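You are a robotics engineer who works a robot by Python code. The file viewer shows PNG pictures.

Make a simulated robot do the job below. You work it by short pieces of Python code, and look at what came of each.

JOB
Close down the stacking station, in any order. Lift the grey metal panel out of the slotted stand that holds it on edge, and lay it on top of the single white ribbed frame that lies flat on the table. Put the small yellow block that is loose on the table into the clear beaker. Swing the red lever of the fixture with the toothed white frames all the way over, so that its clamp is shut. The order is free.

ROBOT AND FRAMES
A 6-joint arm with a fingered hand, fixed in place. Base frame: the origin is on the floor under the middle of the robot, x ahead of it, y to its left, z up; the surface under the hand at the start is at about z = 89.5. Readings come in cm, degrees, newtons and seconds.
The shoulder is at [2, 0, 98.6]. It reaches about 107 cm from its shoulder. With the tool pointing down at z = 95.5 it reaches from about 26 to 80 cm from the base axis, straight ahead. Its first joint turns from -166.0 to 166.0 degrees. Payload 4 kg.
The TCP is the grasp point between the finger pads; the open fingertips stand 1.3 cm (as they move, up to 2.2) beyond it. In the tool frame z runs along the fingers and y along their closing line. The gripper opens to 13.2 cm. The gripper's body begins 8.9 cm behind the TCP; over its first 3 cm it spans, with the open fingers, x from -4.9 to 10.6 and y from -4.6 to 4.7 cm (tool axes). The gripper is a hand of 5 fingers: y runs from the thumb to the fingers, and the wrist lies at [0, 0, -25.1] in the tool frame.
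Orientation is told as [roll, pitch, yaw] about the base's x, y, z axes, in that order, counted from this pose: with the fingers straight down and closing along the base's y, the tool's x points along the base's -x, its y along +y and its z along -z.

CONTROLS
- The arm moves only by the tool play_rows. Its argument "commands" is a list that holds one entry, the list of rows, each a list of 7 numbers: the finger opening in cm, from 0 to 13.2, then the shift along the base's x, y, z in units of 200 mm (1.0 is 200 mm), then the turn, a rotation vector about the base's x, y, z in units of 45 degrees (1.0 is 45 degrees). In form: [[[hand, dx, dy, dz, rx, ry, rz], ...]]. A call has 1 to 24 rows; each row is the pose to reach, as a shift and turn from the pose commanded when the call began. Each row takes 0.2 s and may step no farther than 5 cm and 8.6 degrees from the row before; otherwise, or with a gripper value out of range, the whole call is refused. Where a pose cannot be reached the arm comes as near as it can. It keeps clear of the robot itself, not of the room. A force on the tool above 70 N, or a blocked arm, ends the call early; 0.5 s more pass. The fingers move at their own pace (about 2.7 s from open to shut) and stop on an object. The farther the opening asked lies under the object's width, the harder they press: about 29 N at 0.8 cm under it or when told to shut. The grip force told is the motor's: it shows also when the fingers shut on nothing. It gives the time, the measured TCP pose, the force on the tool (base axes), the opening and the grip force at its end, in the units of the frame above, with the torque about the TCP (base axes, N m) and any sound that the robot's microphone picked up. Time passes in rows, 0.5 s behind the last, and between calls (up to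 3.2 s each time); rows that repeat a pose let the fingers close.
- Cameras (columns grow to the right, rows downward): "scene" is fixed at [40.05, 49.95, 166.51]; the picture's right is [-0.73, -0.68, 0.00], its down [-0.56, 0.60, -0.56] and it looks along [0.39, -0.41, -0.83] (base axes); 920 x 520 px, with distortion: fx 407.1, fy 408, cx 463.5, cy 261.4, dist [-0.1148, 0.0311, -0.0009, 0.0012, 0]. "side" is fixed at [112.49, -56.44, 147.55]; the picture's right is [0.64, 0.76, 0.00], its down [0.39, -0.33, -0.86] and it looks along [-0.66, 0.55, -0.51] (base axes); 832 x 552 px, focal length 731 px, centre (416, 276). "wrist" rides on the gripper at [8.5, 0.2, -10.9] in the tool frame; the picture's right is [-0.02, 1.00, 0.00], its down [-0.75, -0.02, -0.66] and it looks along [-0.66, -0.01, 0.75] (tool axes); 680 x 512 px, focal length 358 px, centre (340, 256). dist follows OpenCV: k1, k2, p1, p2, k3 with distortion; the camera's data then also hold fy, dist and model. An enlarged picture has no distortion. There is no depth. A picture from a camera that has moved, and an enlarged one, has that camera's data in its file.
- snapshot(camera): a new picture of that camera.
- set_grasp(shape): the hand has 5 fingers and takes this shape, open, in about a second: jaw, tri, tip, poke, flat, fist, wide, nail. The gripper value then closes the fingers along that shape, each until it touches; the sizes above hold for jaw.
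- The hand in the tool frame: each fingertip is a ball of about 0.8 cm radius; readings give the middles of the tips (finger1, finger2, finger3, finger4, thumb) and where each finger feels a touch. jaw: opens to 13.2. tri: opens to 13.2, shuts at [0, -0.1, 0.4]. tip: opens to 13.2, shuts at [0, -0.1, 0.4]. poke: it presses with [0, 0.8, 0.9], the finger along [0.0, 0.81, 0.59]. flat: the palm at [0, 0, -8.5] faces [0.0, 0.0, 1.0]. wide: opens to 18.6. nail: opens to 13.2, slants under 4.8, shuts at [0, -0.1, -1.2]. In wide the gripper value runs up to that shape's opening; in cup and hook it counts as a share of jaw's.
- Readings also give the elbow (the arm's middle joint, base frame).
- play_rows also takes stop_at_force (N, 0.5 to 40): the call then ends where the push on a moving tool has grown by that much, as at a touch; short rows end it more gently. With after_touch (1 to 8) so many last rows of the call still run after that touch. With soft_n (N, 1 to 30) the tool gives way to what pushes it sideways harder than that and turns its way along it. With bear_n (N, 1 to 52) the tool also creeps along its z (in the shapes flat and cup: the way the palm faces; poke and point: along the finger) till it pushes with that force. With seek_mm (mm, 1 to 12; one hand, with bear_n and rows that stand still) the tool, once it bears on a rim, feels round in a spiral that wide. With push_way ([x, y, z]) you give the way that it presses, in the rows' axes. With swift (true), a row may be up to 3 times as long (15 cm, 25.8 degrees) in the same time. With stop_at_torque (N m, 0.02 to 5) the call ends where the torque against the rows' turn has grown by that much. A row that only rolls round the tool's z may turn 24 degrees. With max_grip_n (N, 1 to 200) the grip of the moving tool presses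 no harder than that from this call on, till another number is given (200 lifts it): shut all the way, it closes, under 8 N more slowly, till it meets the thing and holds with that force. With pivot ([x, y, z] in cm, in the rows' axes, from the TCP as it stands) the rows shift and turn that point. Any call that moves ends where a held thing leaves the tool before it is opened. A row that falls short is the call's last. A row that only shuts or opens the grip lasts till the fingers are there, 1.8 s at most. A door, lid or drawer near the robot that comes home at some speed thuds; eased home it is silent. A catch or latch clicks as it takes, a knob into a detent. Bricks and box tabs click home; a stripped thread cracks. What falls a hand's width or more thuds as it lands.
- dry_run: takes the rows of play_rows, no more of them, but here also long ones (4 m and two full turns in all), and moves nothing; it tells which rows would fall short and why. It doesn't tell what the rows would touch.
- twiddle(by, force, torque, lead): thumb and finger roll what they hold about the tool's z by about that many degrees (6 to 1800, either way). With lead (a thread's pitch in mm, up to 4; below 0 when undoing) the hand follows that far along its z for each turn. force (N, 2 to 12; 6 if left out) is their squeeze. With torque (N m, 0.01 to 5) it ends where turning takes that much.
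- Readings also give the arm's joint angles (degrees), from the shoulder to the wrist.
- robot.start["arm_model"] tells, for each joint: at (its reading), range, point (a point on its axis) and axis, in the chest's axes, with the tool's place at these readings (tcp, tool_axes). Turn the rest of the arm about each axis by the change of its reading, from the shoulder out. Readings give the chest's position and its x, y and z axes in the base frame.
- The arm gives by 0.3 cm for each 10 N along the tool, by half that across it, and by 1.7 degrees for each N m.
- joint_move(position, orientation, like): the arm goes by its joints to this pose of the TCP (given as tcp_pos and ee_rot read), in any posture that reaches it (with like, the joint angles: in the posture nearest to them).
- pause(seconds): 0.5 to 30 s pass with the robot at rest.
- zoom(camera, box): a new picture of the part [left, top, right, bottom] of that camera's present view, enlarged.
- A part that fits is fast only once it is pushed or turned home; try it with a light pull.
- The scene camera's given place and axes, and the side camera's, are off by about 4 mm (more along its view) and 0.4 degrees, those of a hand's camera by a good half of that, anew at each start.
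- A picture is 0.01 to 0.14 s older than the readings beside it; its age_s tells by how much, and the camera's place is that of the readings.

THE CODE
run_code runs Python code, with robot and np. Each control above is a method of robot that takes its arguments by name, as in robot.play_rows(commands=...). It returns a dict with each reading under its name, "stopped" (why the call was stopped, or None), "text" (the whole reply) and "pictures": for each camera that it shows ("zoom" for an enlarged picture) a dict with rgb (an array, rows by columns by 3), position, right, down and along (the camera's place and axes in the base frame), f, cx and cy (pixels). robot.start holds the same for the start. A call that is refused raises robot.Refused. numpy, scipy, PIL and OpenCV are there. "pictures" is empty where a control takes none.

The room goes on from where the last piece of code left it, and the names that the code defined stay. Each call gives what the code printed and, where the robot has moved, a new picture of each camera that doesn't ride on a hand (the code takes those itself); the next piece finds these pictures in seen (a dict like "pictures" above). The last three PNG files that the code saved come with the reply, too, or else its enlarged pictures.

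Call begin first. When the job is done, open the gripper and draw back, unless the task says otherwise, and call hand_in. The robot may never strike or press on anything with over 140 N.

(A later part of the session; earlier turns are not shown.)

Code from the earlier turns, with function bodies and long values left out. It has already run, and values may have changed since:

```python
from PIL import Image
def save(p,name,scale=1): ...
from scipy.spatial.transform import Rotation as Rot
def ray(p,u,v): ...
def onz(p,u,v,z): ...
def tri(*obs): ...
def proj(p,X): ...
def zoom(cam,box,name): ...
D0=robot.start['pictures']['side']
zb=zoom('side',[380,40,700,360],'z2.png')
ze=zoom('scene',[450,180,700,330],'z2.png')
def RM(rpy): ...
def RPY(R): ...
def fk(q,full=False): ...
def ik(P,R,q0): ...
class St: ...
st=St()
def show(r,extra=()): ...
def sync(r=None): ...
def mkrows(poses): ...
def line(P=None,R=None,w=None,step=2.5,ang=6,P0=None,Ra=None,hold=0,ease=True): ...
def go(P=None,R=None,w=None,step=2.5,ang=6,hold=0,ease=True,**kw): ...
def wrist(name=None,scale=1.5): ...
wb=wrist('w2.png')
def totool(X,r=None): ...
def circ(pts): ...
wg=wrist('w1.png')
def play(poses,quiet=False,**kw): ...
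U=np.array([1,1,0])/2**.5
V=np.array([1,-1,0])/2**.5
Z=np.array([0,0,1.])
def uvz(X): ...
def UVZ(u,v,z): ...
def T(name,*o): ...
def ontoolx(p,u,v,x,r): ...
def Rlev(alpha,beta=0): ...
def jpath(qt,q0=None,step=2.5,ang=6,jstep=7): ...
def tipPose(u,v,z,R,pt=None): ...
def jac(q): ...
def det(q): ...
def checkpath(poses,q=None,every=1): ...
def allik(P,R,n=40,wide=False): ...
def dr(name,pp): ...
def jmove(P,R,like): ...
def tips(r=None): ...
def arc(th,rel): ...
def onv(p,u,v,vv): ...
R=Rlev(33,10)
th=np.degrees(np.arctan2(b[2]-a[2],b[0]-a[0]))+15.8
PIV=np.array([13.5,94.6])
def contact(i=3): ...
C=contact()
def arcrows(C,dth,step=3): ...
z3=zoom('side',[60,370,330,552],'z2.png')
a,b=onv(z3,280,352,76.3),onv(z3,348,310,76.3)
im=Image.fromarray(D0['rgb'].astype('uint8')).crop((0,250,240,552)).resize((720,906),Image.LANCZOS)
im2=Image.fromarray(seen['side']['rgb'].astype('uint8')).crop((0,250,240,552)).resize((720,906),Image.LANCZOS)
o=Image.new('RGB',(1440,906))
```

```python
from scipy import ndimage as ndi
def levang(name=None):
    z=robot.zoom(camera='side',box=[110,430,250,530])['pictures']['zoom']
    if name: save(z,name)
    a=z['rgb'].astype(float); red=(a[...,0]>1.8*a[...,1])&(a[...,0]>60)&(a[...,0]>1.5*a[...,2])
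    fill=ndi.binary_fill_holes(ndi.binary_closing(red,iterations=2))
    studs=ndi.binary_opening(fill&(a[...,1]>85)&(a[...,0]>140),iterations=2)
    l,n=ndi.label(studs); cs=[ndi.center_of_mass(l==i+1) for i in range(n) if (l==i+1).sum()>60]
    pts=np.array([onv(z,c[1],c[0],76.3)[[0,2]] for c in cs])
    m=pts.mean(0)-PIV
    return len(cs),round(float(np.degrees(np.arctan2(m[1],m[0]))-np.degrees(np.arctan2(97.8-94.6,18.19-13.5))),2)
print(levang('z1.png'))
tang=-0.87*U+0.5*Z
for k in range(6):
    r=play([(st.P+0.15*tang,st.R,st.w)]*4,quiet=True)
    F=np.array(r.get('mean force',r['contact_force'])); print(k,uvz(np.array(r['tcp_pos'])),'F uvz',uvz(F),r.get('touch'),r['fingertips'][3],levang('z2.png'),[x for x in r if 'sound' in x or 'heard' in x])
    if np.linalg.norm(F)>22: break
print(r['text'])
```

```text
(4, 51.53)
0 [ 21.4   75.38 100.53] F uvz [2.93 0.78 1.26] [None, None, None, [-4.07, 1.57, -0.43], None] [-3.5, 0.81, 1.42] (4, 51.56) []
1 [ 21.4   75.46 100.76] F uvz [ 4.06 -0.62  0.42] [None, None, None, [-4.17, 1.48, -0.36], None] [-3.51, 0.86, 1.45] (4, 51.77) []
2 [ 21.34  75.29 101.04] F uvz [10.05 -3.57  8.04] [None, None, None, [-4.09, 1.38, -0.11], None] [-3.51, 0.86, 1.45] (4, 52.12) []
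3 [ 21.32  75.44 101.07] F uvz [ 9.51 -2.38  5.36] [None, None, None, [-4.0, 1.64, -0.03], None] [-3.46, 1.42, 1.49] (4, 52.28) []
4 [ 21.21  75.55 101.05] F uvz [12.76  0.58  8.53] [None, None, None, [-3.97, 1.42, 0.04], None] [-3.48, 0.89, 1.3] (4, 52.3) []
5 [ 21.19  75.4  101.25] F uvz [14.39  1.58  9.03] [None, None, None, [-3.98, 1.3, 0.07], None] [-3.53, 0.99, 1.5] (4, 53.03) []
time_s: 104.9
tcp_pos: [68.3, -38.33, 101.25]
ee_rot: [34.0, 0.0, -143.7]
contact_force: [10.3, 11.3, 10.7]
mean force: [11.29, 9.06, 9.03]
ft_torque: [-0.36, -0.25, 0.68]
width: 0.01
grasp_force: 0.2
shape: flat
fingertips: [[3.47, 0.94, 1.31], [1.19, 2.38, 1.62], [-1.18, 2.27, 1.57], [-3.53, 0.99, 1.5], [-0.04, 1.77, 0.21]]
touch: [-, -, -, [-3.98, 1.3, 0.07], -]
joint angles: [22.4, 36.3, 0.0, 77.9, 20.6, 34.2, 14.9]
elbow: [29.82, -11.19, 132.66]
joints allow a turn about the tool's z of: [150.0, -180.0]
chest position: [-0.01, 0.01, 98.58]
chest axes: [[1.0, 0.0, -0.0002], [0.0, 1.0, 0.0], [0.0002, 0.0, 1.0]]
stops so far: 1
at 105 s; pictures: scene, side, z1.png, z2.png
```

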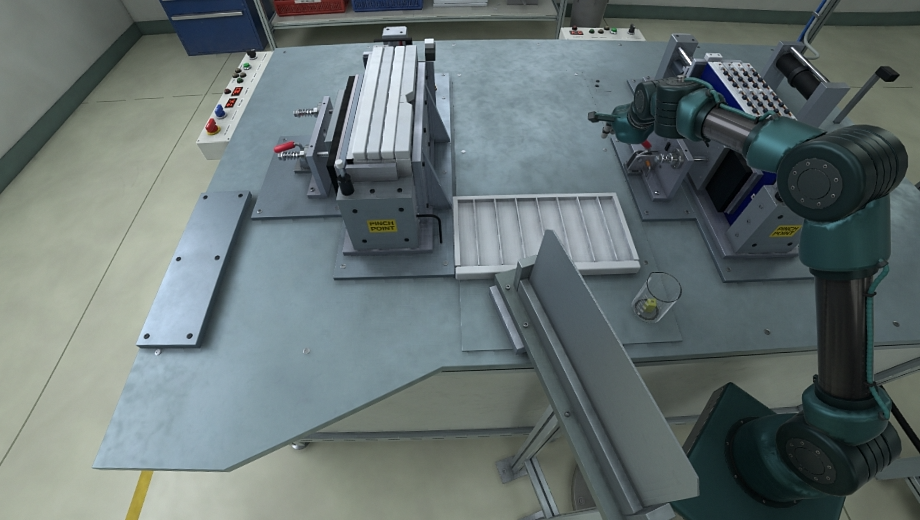

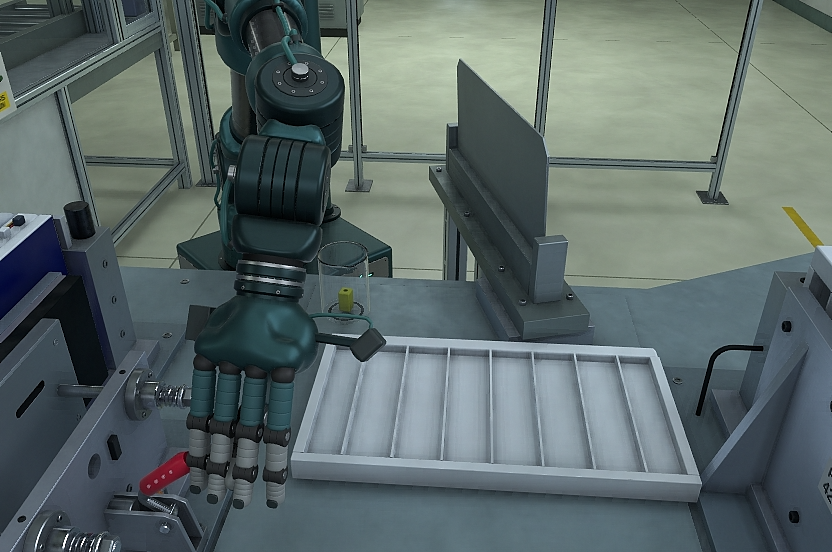

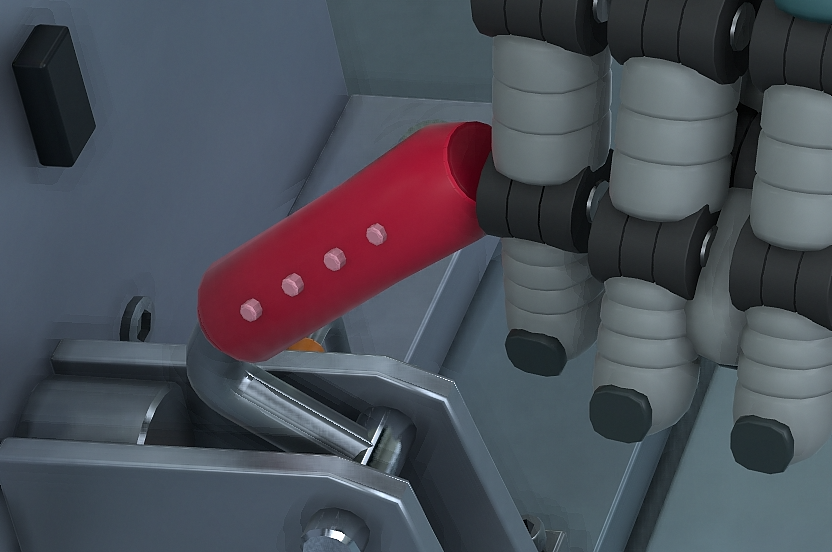

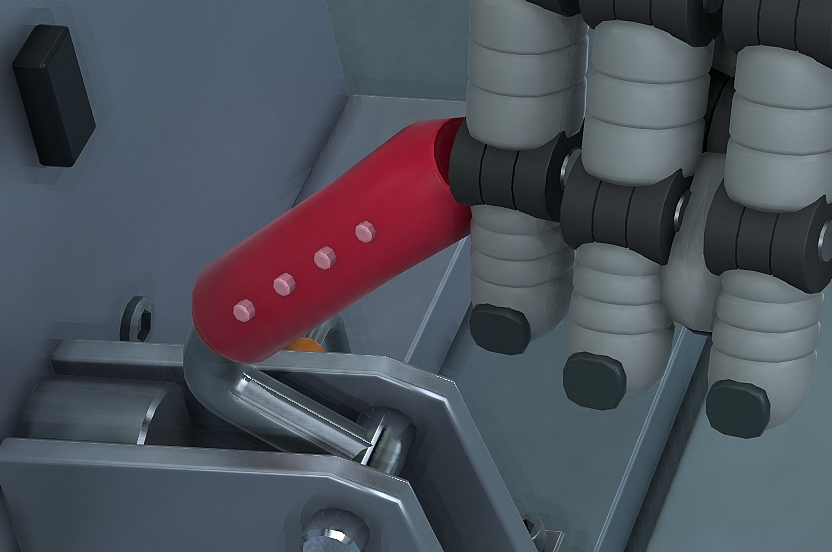

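```python
r=go(st.P+2.0*U-0.3*Z,step=0.5); print(levang())
R=Rot.from_rotvec(-V*np.radians(28)).as_matrix()@Rlev(33,0)
CP=np.array([-4.25,1.7,-1.3])
tang=-0.87*U+0.5*Z
Pc=UVZ(17.3,75.4,101.4)-R@CP
pp=line(Pc-2*tang,R,step=1,ang=4); checkpath(pp,every=3)
r=play(pp); print(levang('z1.png'))
```

```text
t 106.6 P [69.46, -37.19, 100.65] rot [33.0, -0.1, -145.0] F [0.5, 0.2, -0.1] T [0.02, -0.02, -0.01] w 0.01 g 0.0 stop: None
    joints allow a turn about the tool's z of [150.0, -180.0]
    stops so far 1
(4, 51.58)
0 [ 69.27 -37.28 100.45] [  33.   -1. -144.] [20. 38.  0. 76. 23. 36. 15.] 0.0 det -0.557
3 [ 68.92 -37.31  99.13] [  34.  -11. -141.] [18. 41.  0. 74. 32. 36.  4.] 0.0 det -0.545
6 [ 68.52 -37.34  97.63] [  34.  -21. -138.] [14. 44.  0. 73. 42. 34. -6.] 0.0 det -0.538
9 [ 68.26 -37.36  96.62] [  33.  -28. -135.] [ 13.  46.   0.  72.  48.  32. -13.] 0.0 det -0.537
t 109.0 P [68.32, -37.44, 96.62] rot [32.7, -28.0, -135.1] F [0.6, 0.4, 0.5] T [-0.01, -0.02, 0.01] w 0.01 g 0.1 stop: None
    joints allow a turn about the tool's z of [180.0, -160.0]
    stops so far 1
(4, 51.53)
at 109 s; pictures: scene, side, z1.png
```

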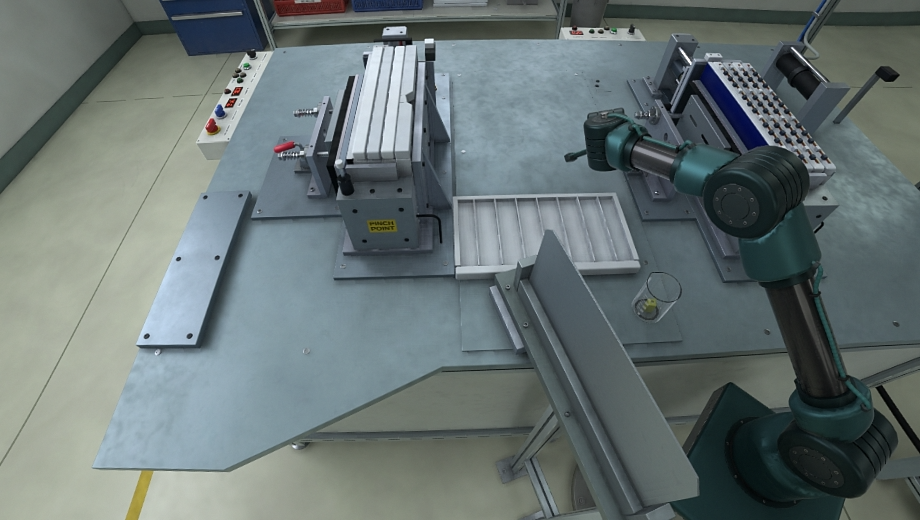

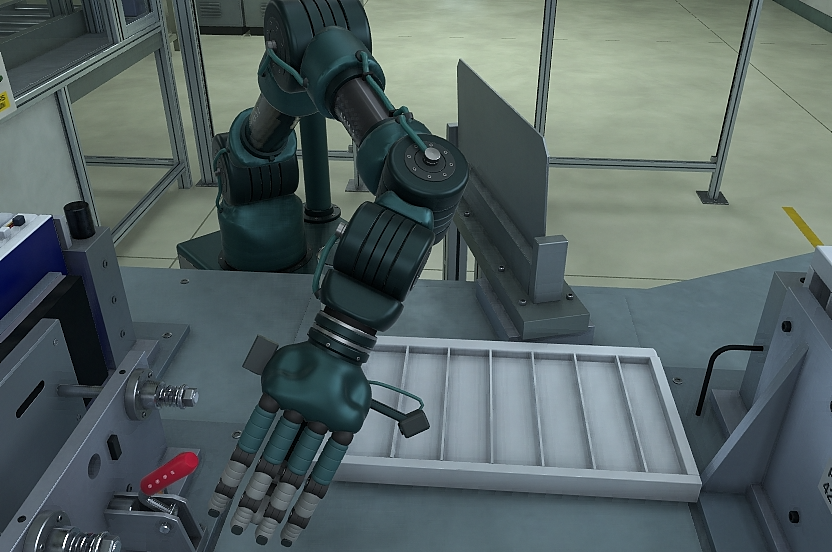

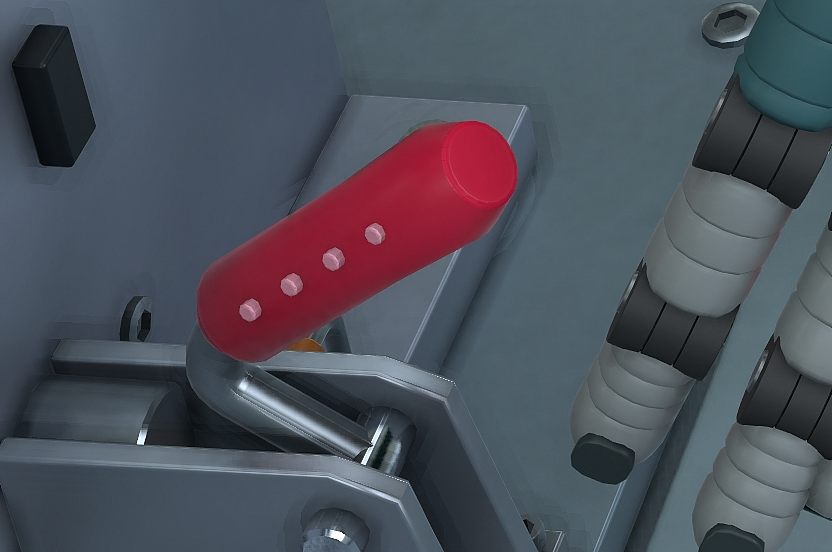

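```python
r=go(Pc+0.5*tang,step=0.3,stop_at_force=4,ease=False); print(levang())
for k in range(9):
    r=play([(st.P+0.15*tang,st.R,st.w)]*4,quiet=True)
    F=uvz(np.array(r.get('mean force',r['contact_force'])))
    tq=None
    if r.get('touch') and r['touch'][3]:
        C=contact(); rel=np.array([C[0],C[2]])-PIV; tq=round(float(rel[0]*-F[2]+rel[1]*F[0])/100,2)
    print(k,uvz(np.array(r['tcp_pos'])),'F uvz',F,'torque',tq,r.get('touch'),levang('z2.png'),[x for x in r if 'sound' in x or 'heard' in x])
    if np.linalg.norm(F)>21: break
```

```text
t 111.2 P [66.94, -38.9, 97.9] rot [32.7, -28.0, -135.1] F [0.0, 0.6, -1.0] T [-0.01, 0.01, 0.05] w 0.01 g 0.0 stop: None
    touch [None, None, None, [-4.19, 1.72, -1.21], None]
    joints allow a turn about the tool's z of [180.0, -150.0]
    stops so far 1
(4, 51.56)
0 [19.69 74.66 97.99] F uvz [ 2.88  0.09 -1.47] torque 0.25 [None, None, None, [-4.03, 1.74, -1.19], None] (4, 51.62) []
1 [19.66 74.8  97.88] F uvz [ 4.29  0.83 -5.4 ] torque 0.49 [None, None, None, [-4.08, 1.86, -1.37], None] (4, 51.97) []
2 [19.56 74.91 97.83] F uvz [  9.91   4.77 -10.43] torque 1.09 [None, None, None, [-3.93, 1.89, -1.67], None] (4, 52.21) []
3 [19.57 74.87 97.85] F uvz [  9.09   7.48 -14.21] torque 1.15 [None, None, None, [-3.94, 1.77, -1.54], None] (4, 52.62) []
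4 [19.42 74.88 98.09] F uvz [  9.81   8.18 -15.49] torque 1.24 [None, None, None, [-4.0, 1.82, -1.52], None] (4, 53.38) []
5 [19.14 74.9  98.02] F uvz [  9.21   8.05 -14.23] torque 1.09 [None, None, None, [-3.96, 1.82, -1.39], None] (4, 55.4) []
6 [19.16 75.05 98.06] F uvz [  8.93   7.36 -14.04] torque 1.05 [None, None, None, [-4.04, 1.75, -1.3], None] (4, 55.86) []
7 [18.8  74.89 98.29] F uvz [  9.6    6.82 -12.29] torque 0.95 [None, None, None, [-4.05, 1.08, -1.12], None] (4, 58.8) []
8 [18.73 74.71 98.65] F uvz [ 2.58 -1.53 -2.16] torque 0.24 [None, None, None, [-4.16, 2.0, -0.74], None] (4, 62.53) []
at 121 s; pictures: scene, side, z2.png
```

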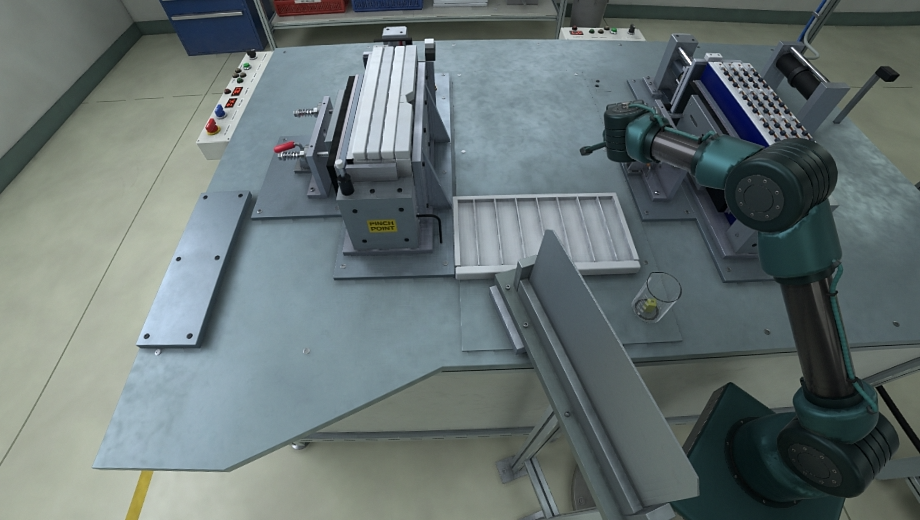

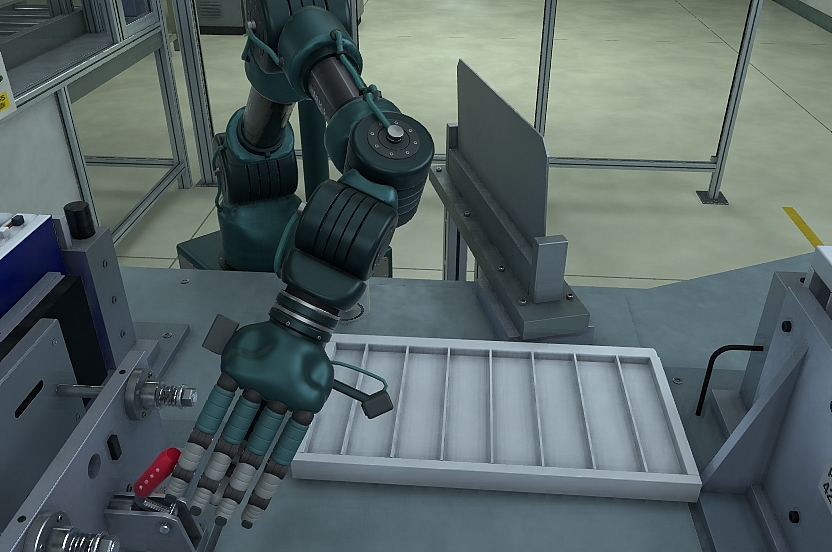

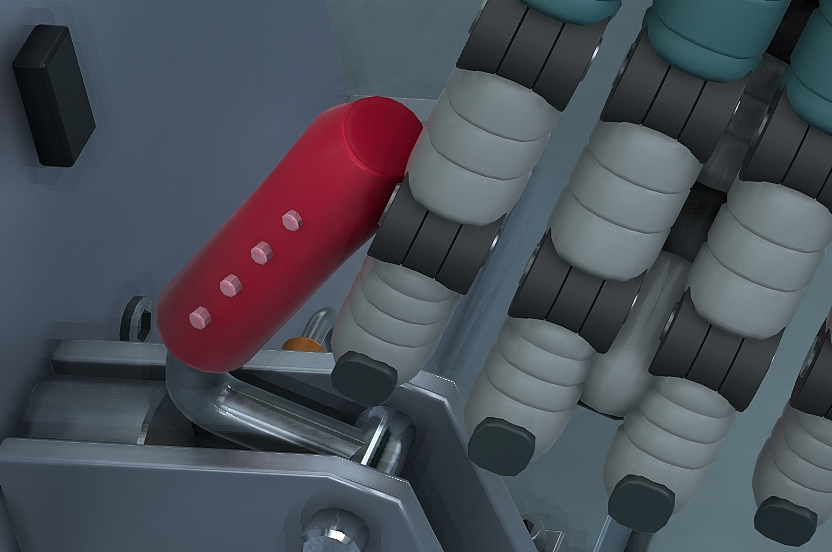

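```python
def levstep(n,ds=0.25,lim=24):
    global C
    for k in range(n):
        if st.last.get('touch') and st.last['touch'][3]: C=contact()
        rel=np.array([C[0],C[2]])-PIV; t=np.array([-rel[1],rel[0]])/np.linalg.norm(rel)
        r=play([(st.P+ds*(t[0]*U+t[1]*Z),st.R,st.w)]*4,quiet=True)
        F=uvz(np.array(r.get('mean force',r['contact_force'])))
        tq=round(float(rel[0]*-F[2]+rel[1]*F[0])/100,2)
        known={'stopped','text','time_s','tcp_pos','ee_rot','contact_force','ft_torque','width','grasp_force','shape','fingertips','joint angles','elbow','chest position','chest axes','pictures','touch','mean force','stops so far',"joints allow a turn about the tool's z of"}
        print(k,uvz(np.array(r['tcp_pos'])),'F uvz',F,'torque',tq,r.get('touch'),levang('z2.png'),{x:r[x] for x in r if x not in known})
        if np.linalg.norm(F)>lim: break
levstep(10,0.22)
```

```text
0 [18.63 74.71 98.65] F uvz [ 6.22  2.57 -4.47] torque 0.57 [None, None, None, [-4.08, 1.62, -0.58], None] (4, 62.73) {}
1 [18.19 74.71 98.75] F uvz [ 0.16 -0.11 -0.23] torque 0.02 None (4, 70.65) {}
2 [17.95 74.73 98.76] F uvz [-0.13  0.06  0.51] torque -0.02 None (4, 70.73) {}
3 [17.88 74.71 98.89] F uvz [ 3.02 -1.25  0.57] torque 0.2 None (4, 70.79) {}
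4 [17.83 74.71 99.  ] F uvz [ 9.4  -3.21 -0.11] torque 0.67 [None, None, None, [-4.17, 1.45, -0.47], None] (3, 67.43) {}
5 [17.75 74.76 99.08] F uvz [15.8  -4.41  0.34] torque 1.16 [None, None, None, [-4.11, 1.48, -0.54], None] (3, 67.44) {}
6 [17.61 74.49 98.97] F uvz [20.08 -5.5  -0.65] torque 1.51 [None, None, None, [-4.15, 1.48, -0.55], None] (3, 67.47) {}
7 [17.59 74.51 99.02] F uvz [25.24 -6.58 -0.97] torque 1.87 [None, None, None, [-4.09, 1.52, -0.57], None] (3, 67.46) {}
at 129 s; pictures: scene, side, z2.png
```

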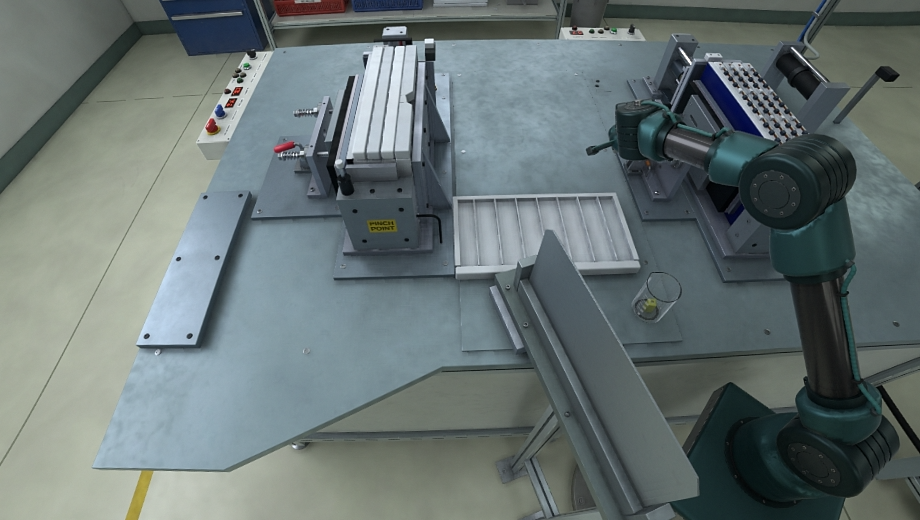

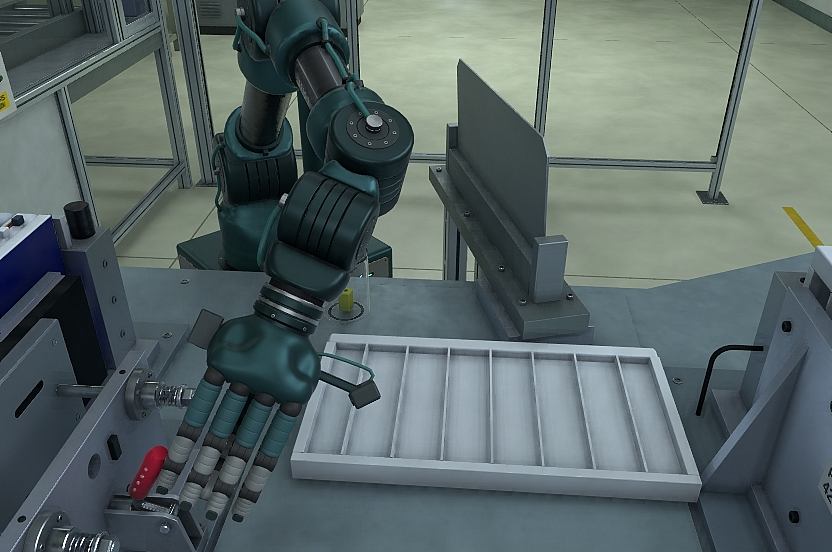

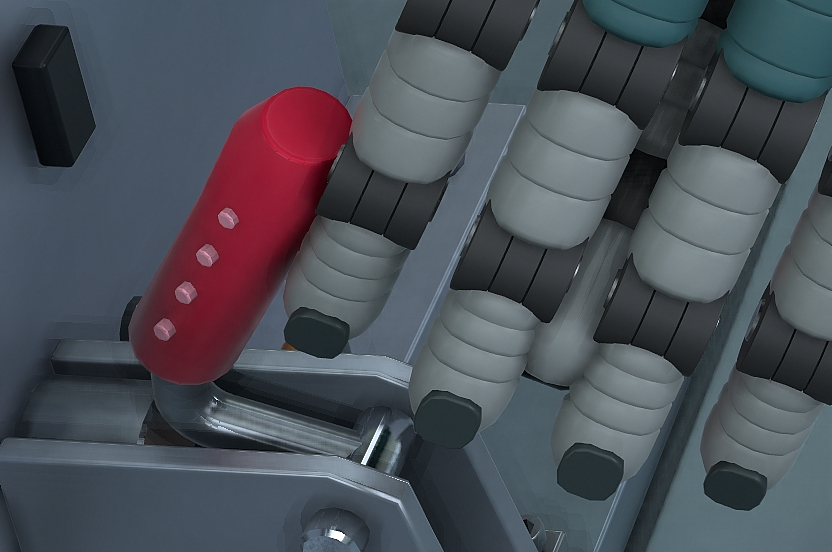

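```python
r=go(st.P+5*U+0.5*Z,step=1); print(levang('z2.png'))
pp=line([62,-27,103],Rlev(20,0),step=2)
pp+=line([56,-21,104],RM([0,0,-135]),P0=pp[-1][0],Ra=pp[-1][1]); checkpath(pp,every=3)
r=play(pp); print(r['joint angles'])
r=robot.set_grasp(shape='jaw'); st.w=13.2; st.last=r
print(levang('z2.png'))
```

```text
t 131.0 P [68.44, -37.32, 99.57] rot [32.7, -28.0, -135.1] F [0.4, -0.8, 1.0] T [0.01, 0.05, -0.01] w 0.01 g 0.1 stop: None
    joints allow a turn about the tool's z of [190.0, -150.0]
    stops so far 1
(4, 70.59)
0 [ 67.91 -36.88  99.65] [  32.  -27. -135.] [ 13.  44.   0.  70.  48.  36. -15.] 0.0 det -0.497
3 [ 65.55 -32.94 100.98] [  27.  -16. -134.] [14. 36.  0. 78. 36. 42. -4.] 0.0 det -0.495
6 [ 62.89 -28.49 102.5 ] [  22.   -4. -135.] [18. 29.  0. 86. 19. 46. 10.] 0.0 det -0.476
9 [ 61.48 -26.48 103.09] [  18.    0. -135.] [19. 26.  0. 88. 12. 49. 15.] 0.0 det -0.45
12 [ 57.5  -22.5  103.75] [   5.    0. -135.] [21. 25.  0. 86.  5. 64. 20.] 0.0 det -0.31
14 [ 56. -21. 104.] [   0.    0. -135.] [21. 25.  0. 85.  0. 69. 24.] 0.0 det -0.258
t 134.4 P [56.1, -20.93, 104.05] rot [0.2, -0.1, -135.2] F [0.3, -0.4, -0.4] T [-0.03, -0.06, 0.0] w 0.01 g 0.0 stop: None
    joints allow a turn about the tool's z of [150.0, -190.0]
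    stops so far 1
[21.0, 25.2, 0.0, 85.4, 0.4, 69.3, 23.8]
(4, 70.56)
at 135 s; pictures: scene, side, z2.png
```

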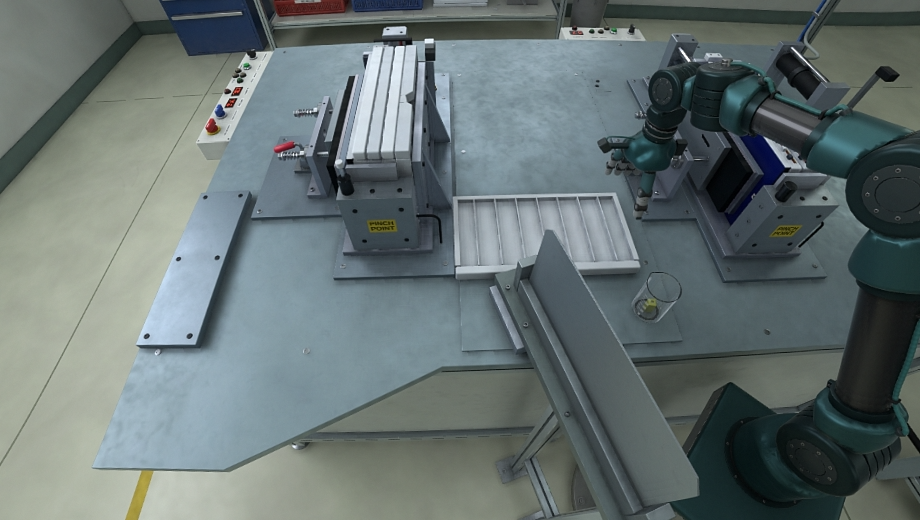

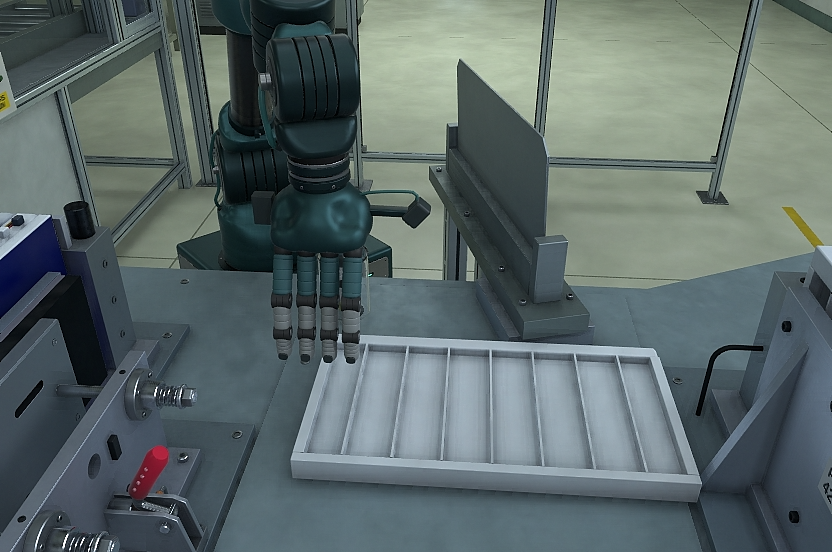

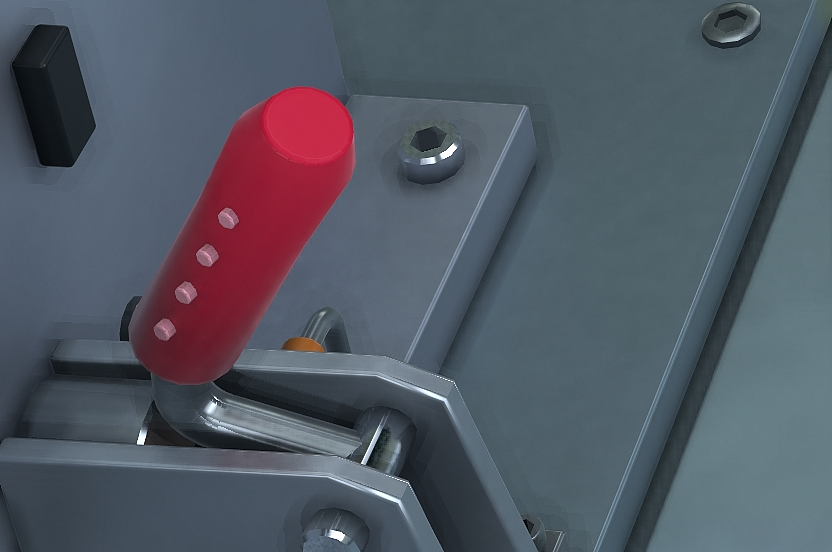

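```python
r=go([56,-19,106],RM([0,0,0]),ang=8,quiet=True)
r=go([54,-12,107],RM([0,0,45]),ang=8); print(r['joint angles']); ws1=wrist('w1.png')
r=go([66,-6,108],RM([0,0,45])); print(r['joint angles']); ws2=wrist('w2.png')
```

```text
t 141.5 P [54.16, -11.95, 106.98] rot [-0.2, 0.0, 45.2] F [-0.7, 0.5, -0.2] T [-0.03, 0.01, 0.0] w 13.15 g 0.0 stop: None
    joints allow a turn about the tool's z of [320.0, -20.0]
    stops so far 1
[12.8, 18.8, 0.0, 90.8, 0.4, 70.3, -148.4]
t 143.6 P [66.19, -5.93, 108.11] rot [-0.1, 0.1, 45.2] F [-0.3, 0.6, 0.4] T [0.0, 0.01, 0.01] w 13.15 g 0.1 stop: None
    joints allow a turn about the tool's z of [310.0, -30.0]
    stops so far 1
[5.2, 33.6, 0.0, 64.3, 1.0, 82.1, -141.2]
at 144 s; pictures: scene, side, w1.png, w2.png
```

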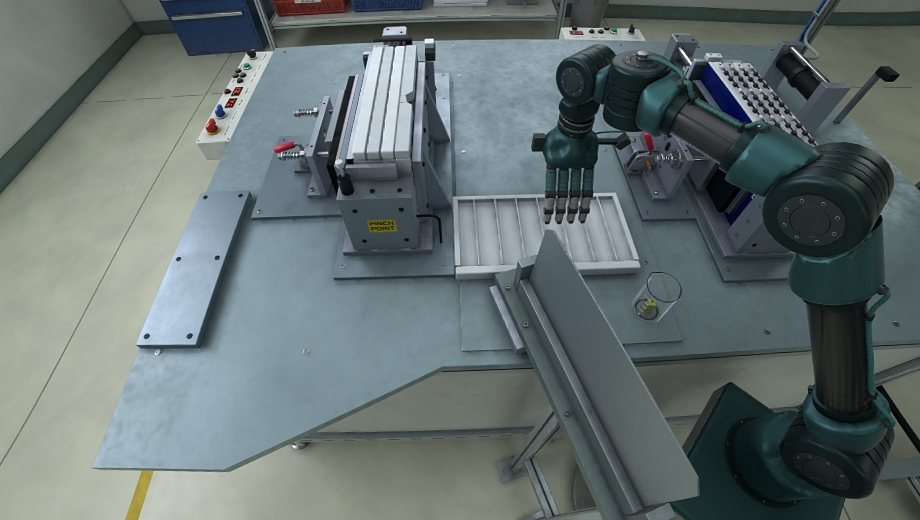

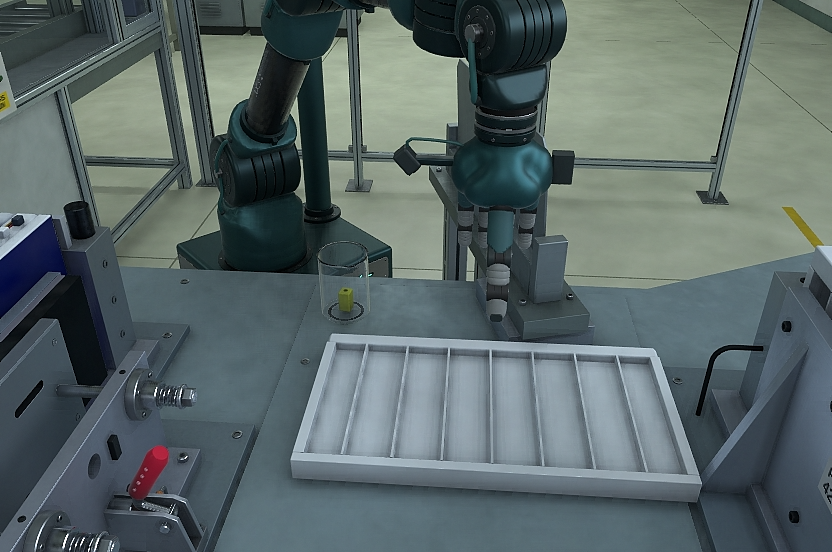

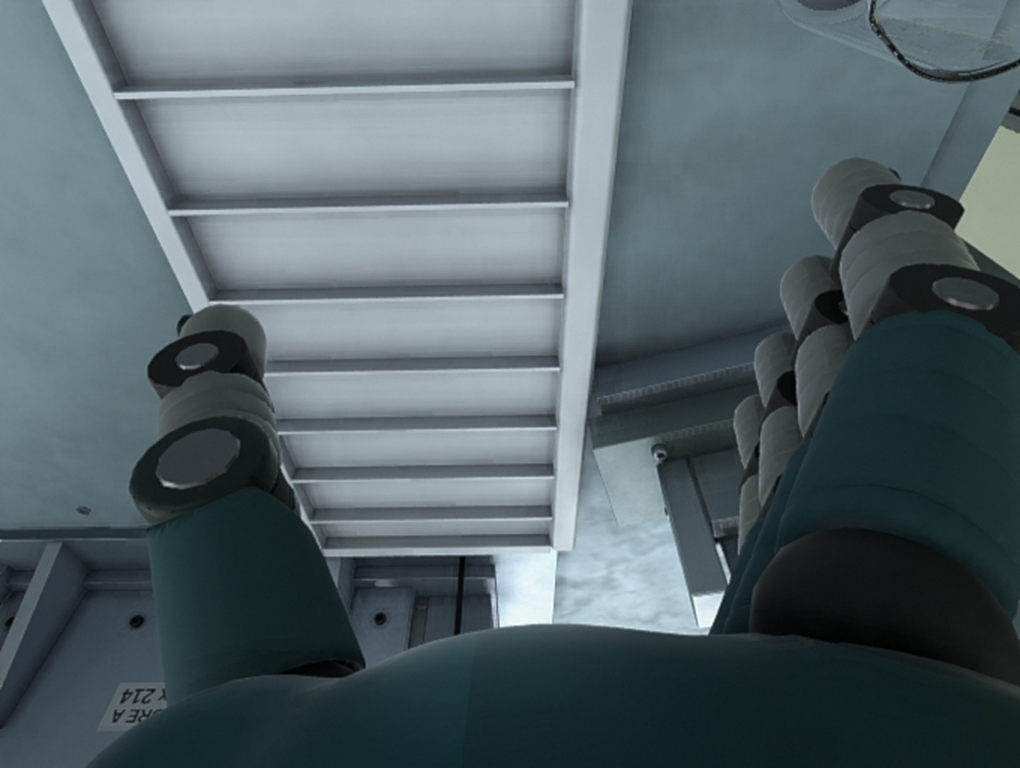

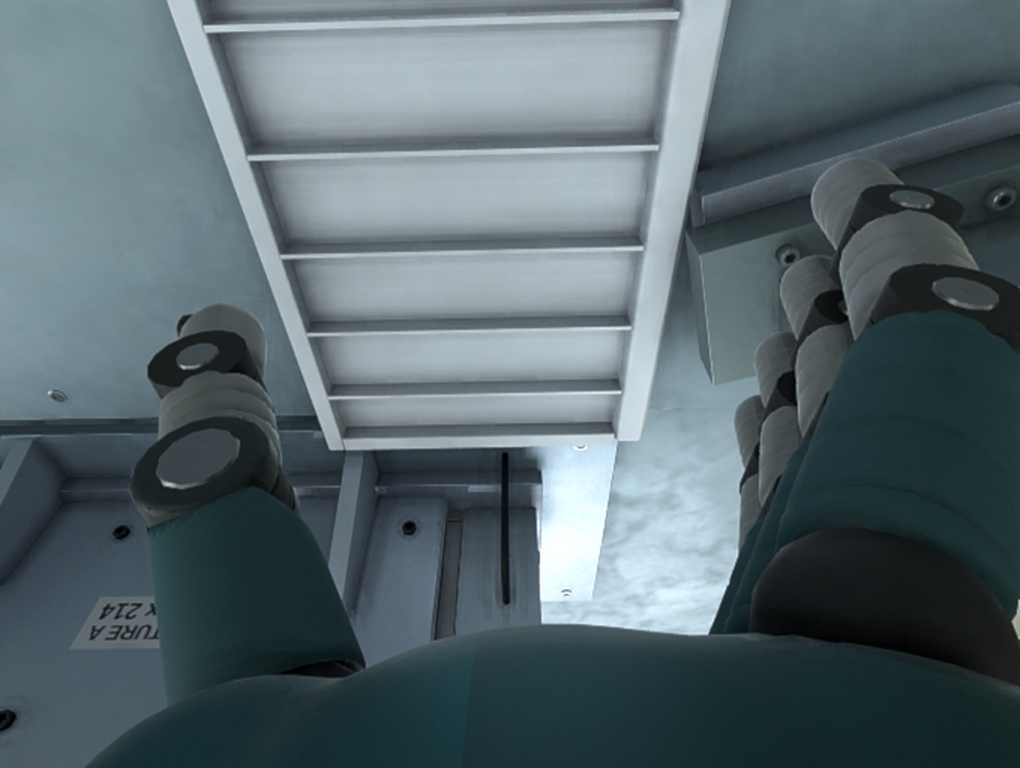

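```python
def W(p,u,v): return (p,u/1.5,v/1.5)
T('base top corner -u',W(ws2,698,255),W(ws1,593,449),(zb,387,487))
T('base top corner +u',W(ws2,714,383),W(ws1,618,526),(zb,503,472),(ze,180,324))
T('base bottom corner -u',W(ws2,686,232),W(ws1,588,422),(zb,385,516))
T('screw1',W(ws2,789,256),W(ws1,659,454),(zb,386,451))
T('screw +u',(zb,467,441),(ze,221,366))
T('post top a',(ze,258,275),(zb,463,346)); T('post top b',(ze,318,259),(zb,412,351))
T('foot corner',W(ws2,703,222),W(ws1,601,415))
T('rail top end +u',(ze,262,345),W(ws1,718,535))
print('frame')
T('far corner c3',W(ws2,331,449),W(ws1,326,556),(D0,702,484))
T('near corner c4',W(ws2,639,439),W(ws1,573,549),(ze,46,300))
T('rib3 far',W(ws2,206,29),W(ws1,210,302))
T('rib3 near',W(ws2,678,17),W(ws1,563,296))
T('rib4 near',W(ws2,658,148),W(ws1,559,369))
for p,pts in ((ws2,[(169,0),(331,449),(730,0),(639,439),(682,0)]),(ws1,[(43,0),(632,0),(578,0)]),(wb,[(441,396),(857,48),(935,0)]),(wg,[(573,35),(1019,38)])):
    print([uvz(onz(p,u/1.5,v/1.5,92.0)) for u,v in pts])
```

```text
base top corner -u [62.65  3.45 95.13] uvz [46.74 41.86 95.13] [0.15, 0.15, 0.05]
base top corner +u [66.75 11.76 94.73] uvz [55.52 38.88 94.73] [0.23, 0.25, 0.2, 0.34]
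base bottom corner -u [62.69  3.47 92.6 ] uvz [46.79 41.87 92.6 ] [0.1, 0.16, 0.08]
screw1 [59.71  6.36 95.61] uvz [46.72 37.73 95.61] [0.1, 0.07, 0.04]
screw +u [62.4  12.81 95.2 ] uvz [53.18 35.07 95.2 ] [0.04, 0.04]
post top a [ 61.98  11.35 103.89] uvz [ 51.85  35.8  103.89] [0.0, 0.0]
post top b [ 60.11   8.03 103.82] uvz [ 48.19  36.83 103.82] [0.12, 0.12]
foot corner [61.78  3.77 92.44] uvz [46.36 41.02 92.44] [0.13, 0.13]
rail top end +u [60.22 12.03 98.79] uvz [51.09 34.07 98.79] [0.23, 0.23]
frame
far corner c3 [90.82 -0.2  91.87] uvz [64.08 64.36 91.87] [0.57, 0.67, 0.18]
near corner c4 [74.66 15.29 91.9 ] uvz [63.61 41.98 91.9 ] [0.23, 0.32, 0.46]
rib3 far [ 71.65 -18.6   92.11] uvz [37.52 63.82 92.11] [0.06, 0.06]
rib3 near [57.54 -4.54 91.96] uvz [37.48 43.9  91.96] [0.09, 0.09]
rib4 near [61.25 -0.83 92.04] uvz [42.72 43.9  92.04] [0.09, 0.09]
[array([36.49, 65.07, 92.  ]), array([63.92, 64.89, 92.  ]), array([36.9 , 41.97, 92.  ]), array([63.17, 42.04, 92.  ]), array([36.87, 43.94, 92.  ])]
[array([23.56, 65.06, 92.  ]), array([23.95, 41.74, 92.  ]), array([23.91, 43.87, 92.  ])]
[array([22.07, 64.7 , 92.  ]), array([22.1 , 43.74, 92.  ]), array([22.55, 41.56, 92.  ])]
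[array([21.98, 64.73, 92.  ]), array([48.03, 64.59, 92.  ])]
at 144 s; pictures: none, as the robot has not moved
```

```python
r=go([54,-12,107],quiet=True)
q,e=ik(np.array([50,-12,108.]),RM([0,0,0]),st.last['joint angles'])
r=jmove(np.array([50,-12,108.]),RM([0,0,0]),q)
r=go([48,-10,130],RM([0,0,-27.5]),w=8,step=3); print(r['joint angles'])
r=go([40.1,19.7,130],step=3); print(r['joint angles'])
wp1=wrist('w1.png')
```

```text
t 147.4 P [49.99, -11.87, 107.95] rot [0.1, -0.2, -0.2] F [-0.8, 0.2, -0.6] T [0.01, -0.01, -0.02] w 13.15 g 0.0 stop: None
    joint angles [14.1, 13.5, 0.0, 97.0, -0.1, 69.4, -103.7]
    stops so far 1
t 150.0 P [47.98, -9.67, 130.23] rot [0.0, -0.4, -27.7] F [0.6, -0.6, -0.1] T [0.0, 0.0, 0.0] w 7.84 g 0.2 stop: None
    joints allow a turn about the tool's z of [240.0, -100.0]
    stops so far 1
[12.0, 11.8, 0.0, 63.4, -0.3, 104.5, -74.1]
t 153.2 P [40.1, 19.58, 130.08] rot [0.0, -0.3, -27.7] F [0.3, 1.6, 0.4] T [0.0, 0.0, 0.01] w 7.84 g 0.1 stop: None
    joints allow a turn about the tool's z of [210.0, -140.0]
    stops so far 1
[-27.1, 6.1, 0.0, 71.0, -1.0, 102.8, -34.3]
at 153 s; pictures: scene, side, w1.png
```

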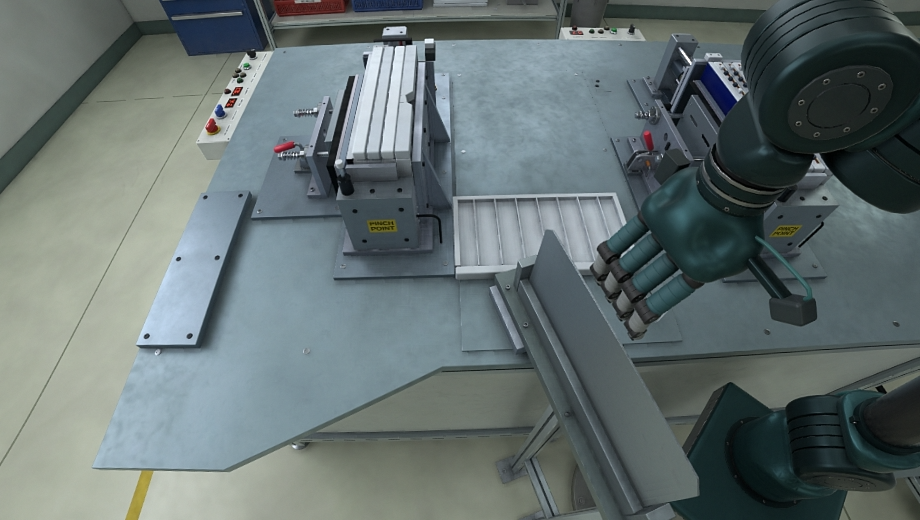

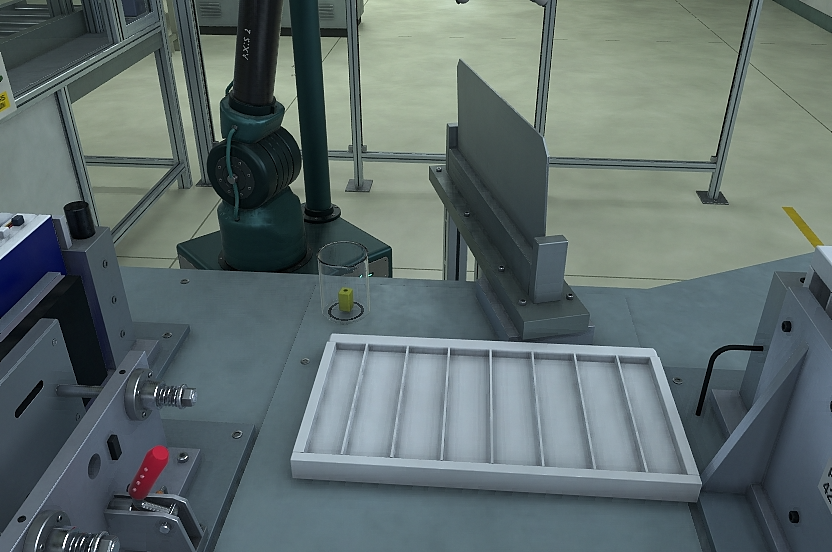

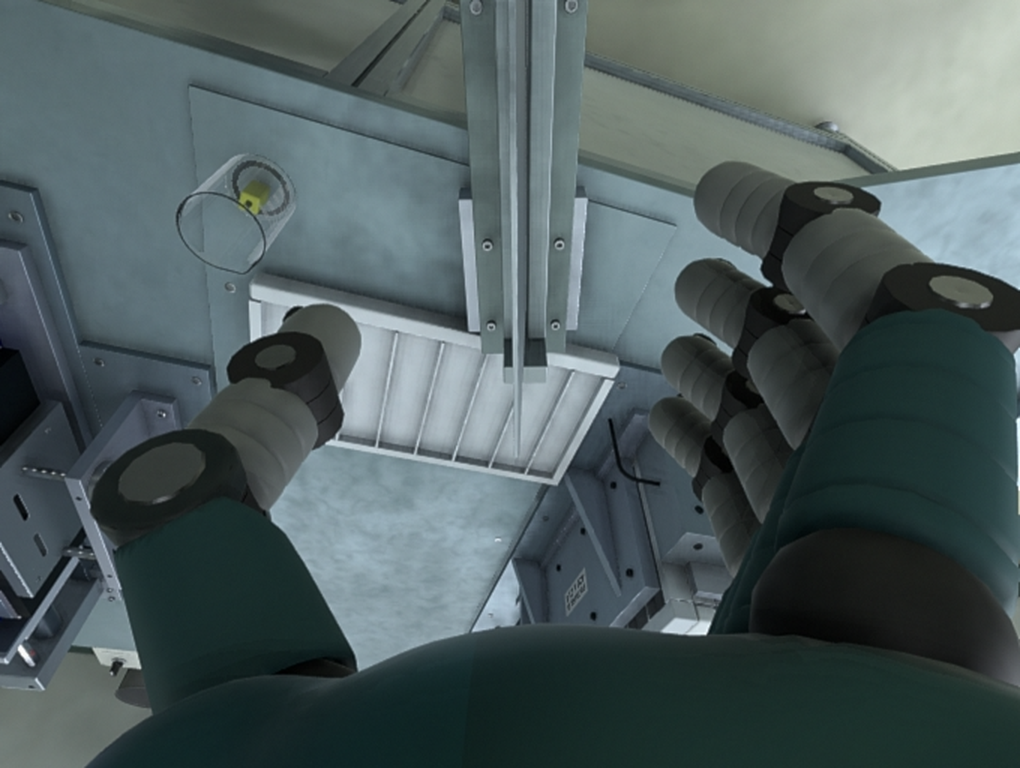

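```python
zp1=zoom('wrist',[260,180,430,320],'z1.png')
r=go([40.1,19.7,119.5],w=4,step=2); print(r['joint angles'])
wp2=wrist('w1.png')
zp2=zoom('wrist',[250,250,430,420],'z2.png')
```

```text
t 155.3 P [40.19, 19.74, 119.46] rot [0.1, 0.0, -27.7] F [0.0, -0.3, 0.3] T [0.0, -0.01, -0.01] w 3.91 g 0.1 stop: None
    joints allow a turn about the tool's z of [210.0, -140.0]
    stops so far 1
[-27.3, 3.8, 0.0, 91.2, 0.1, 85.0, -35.2]
at 155 s; pictures: scene, side, z1.png, w1.png, z2.png
```

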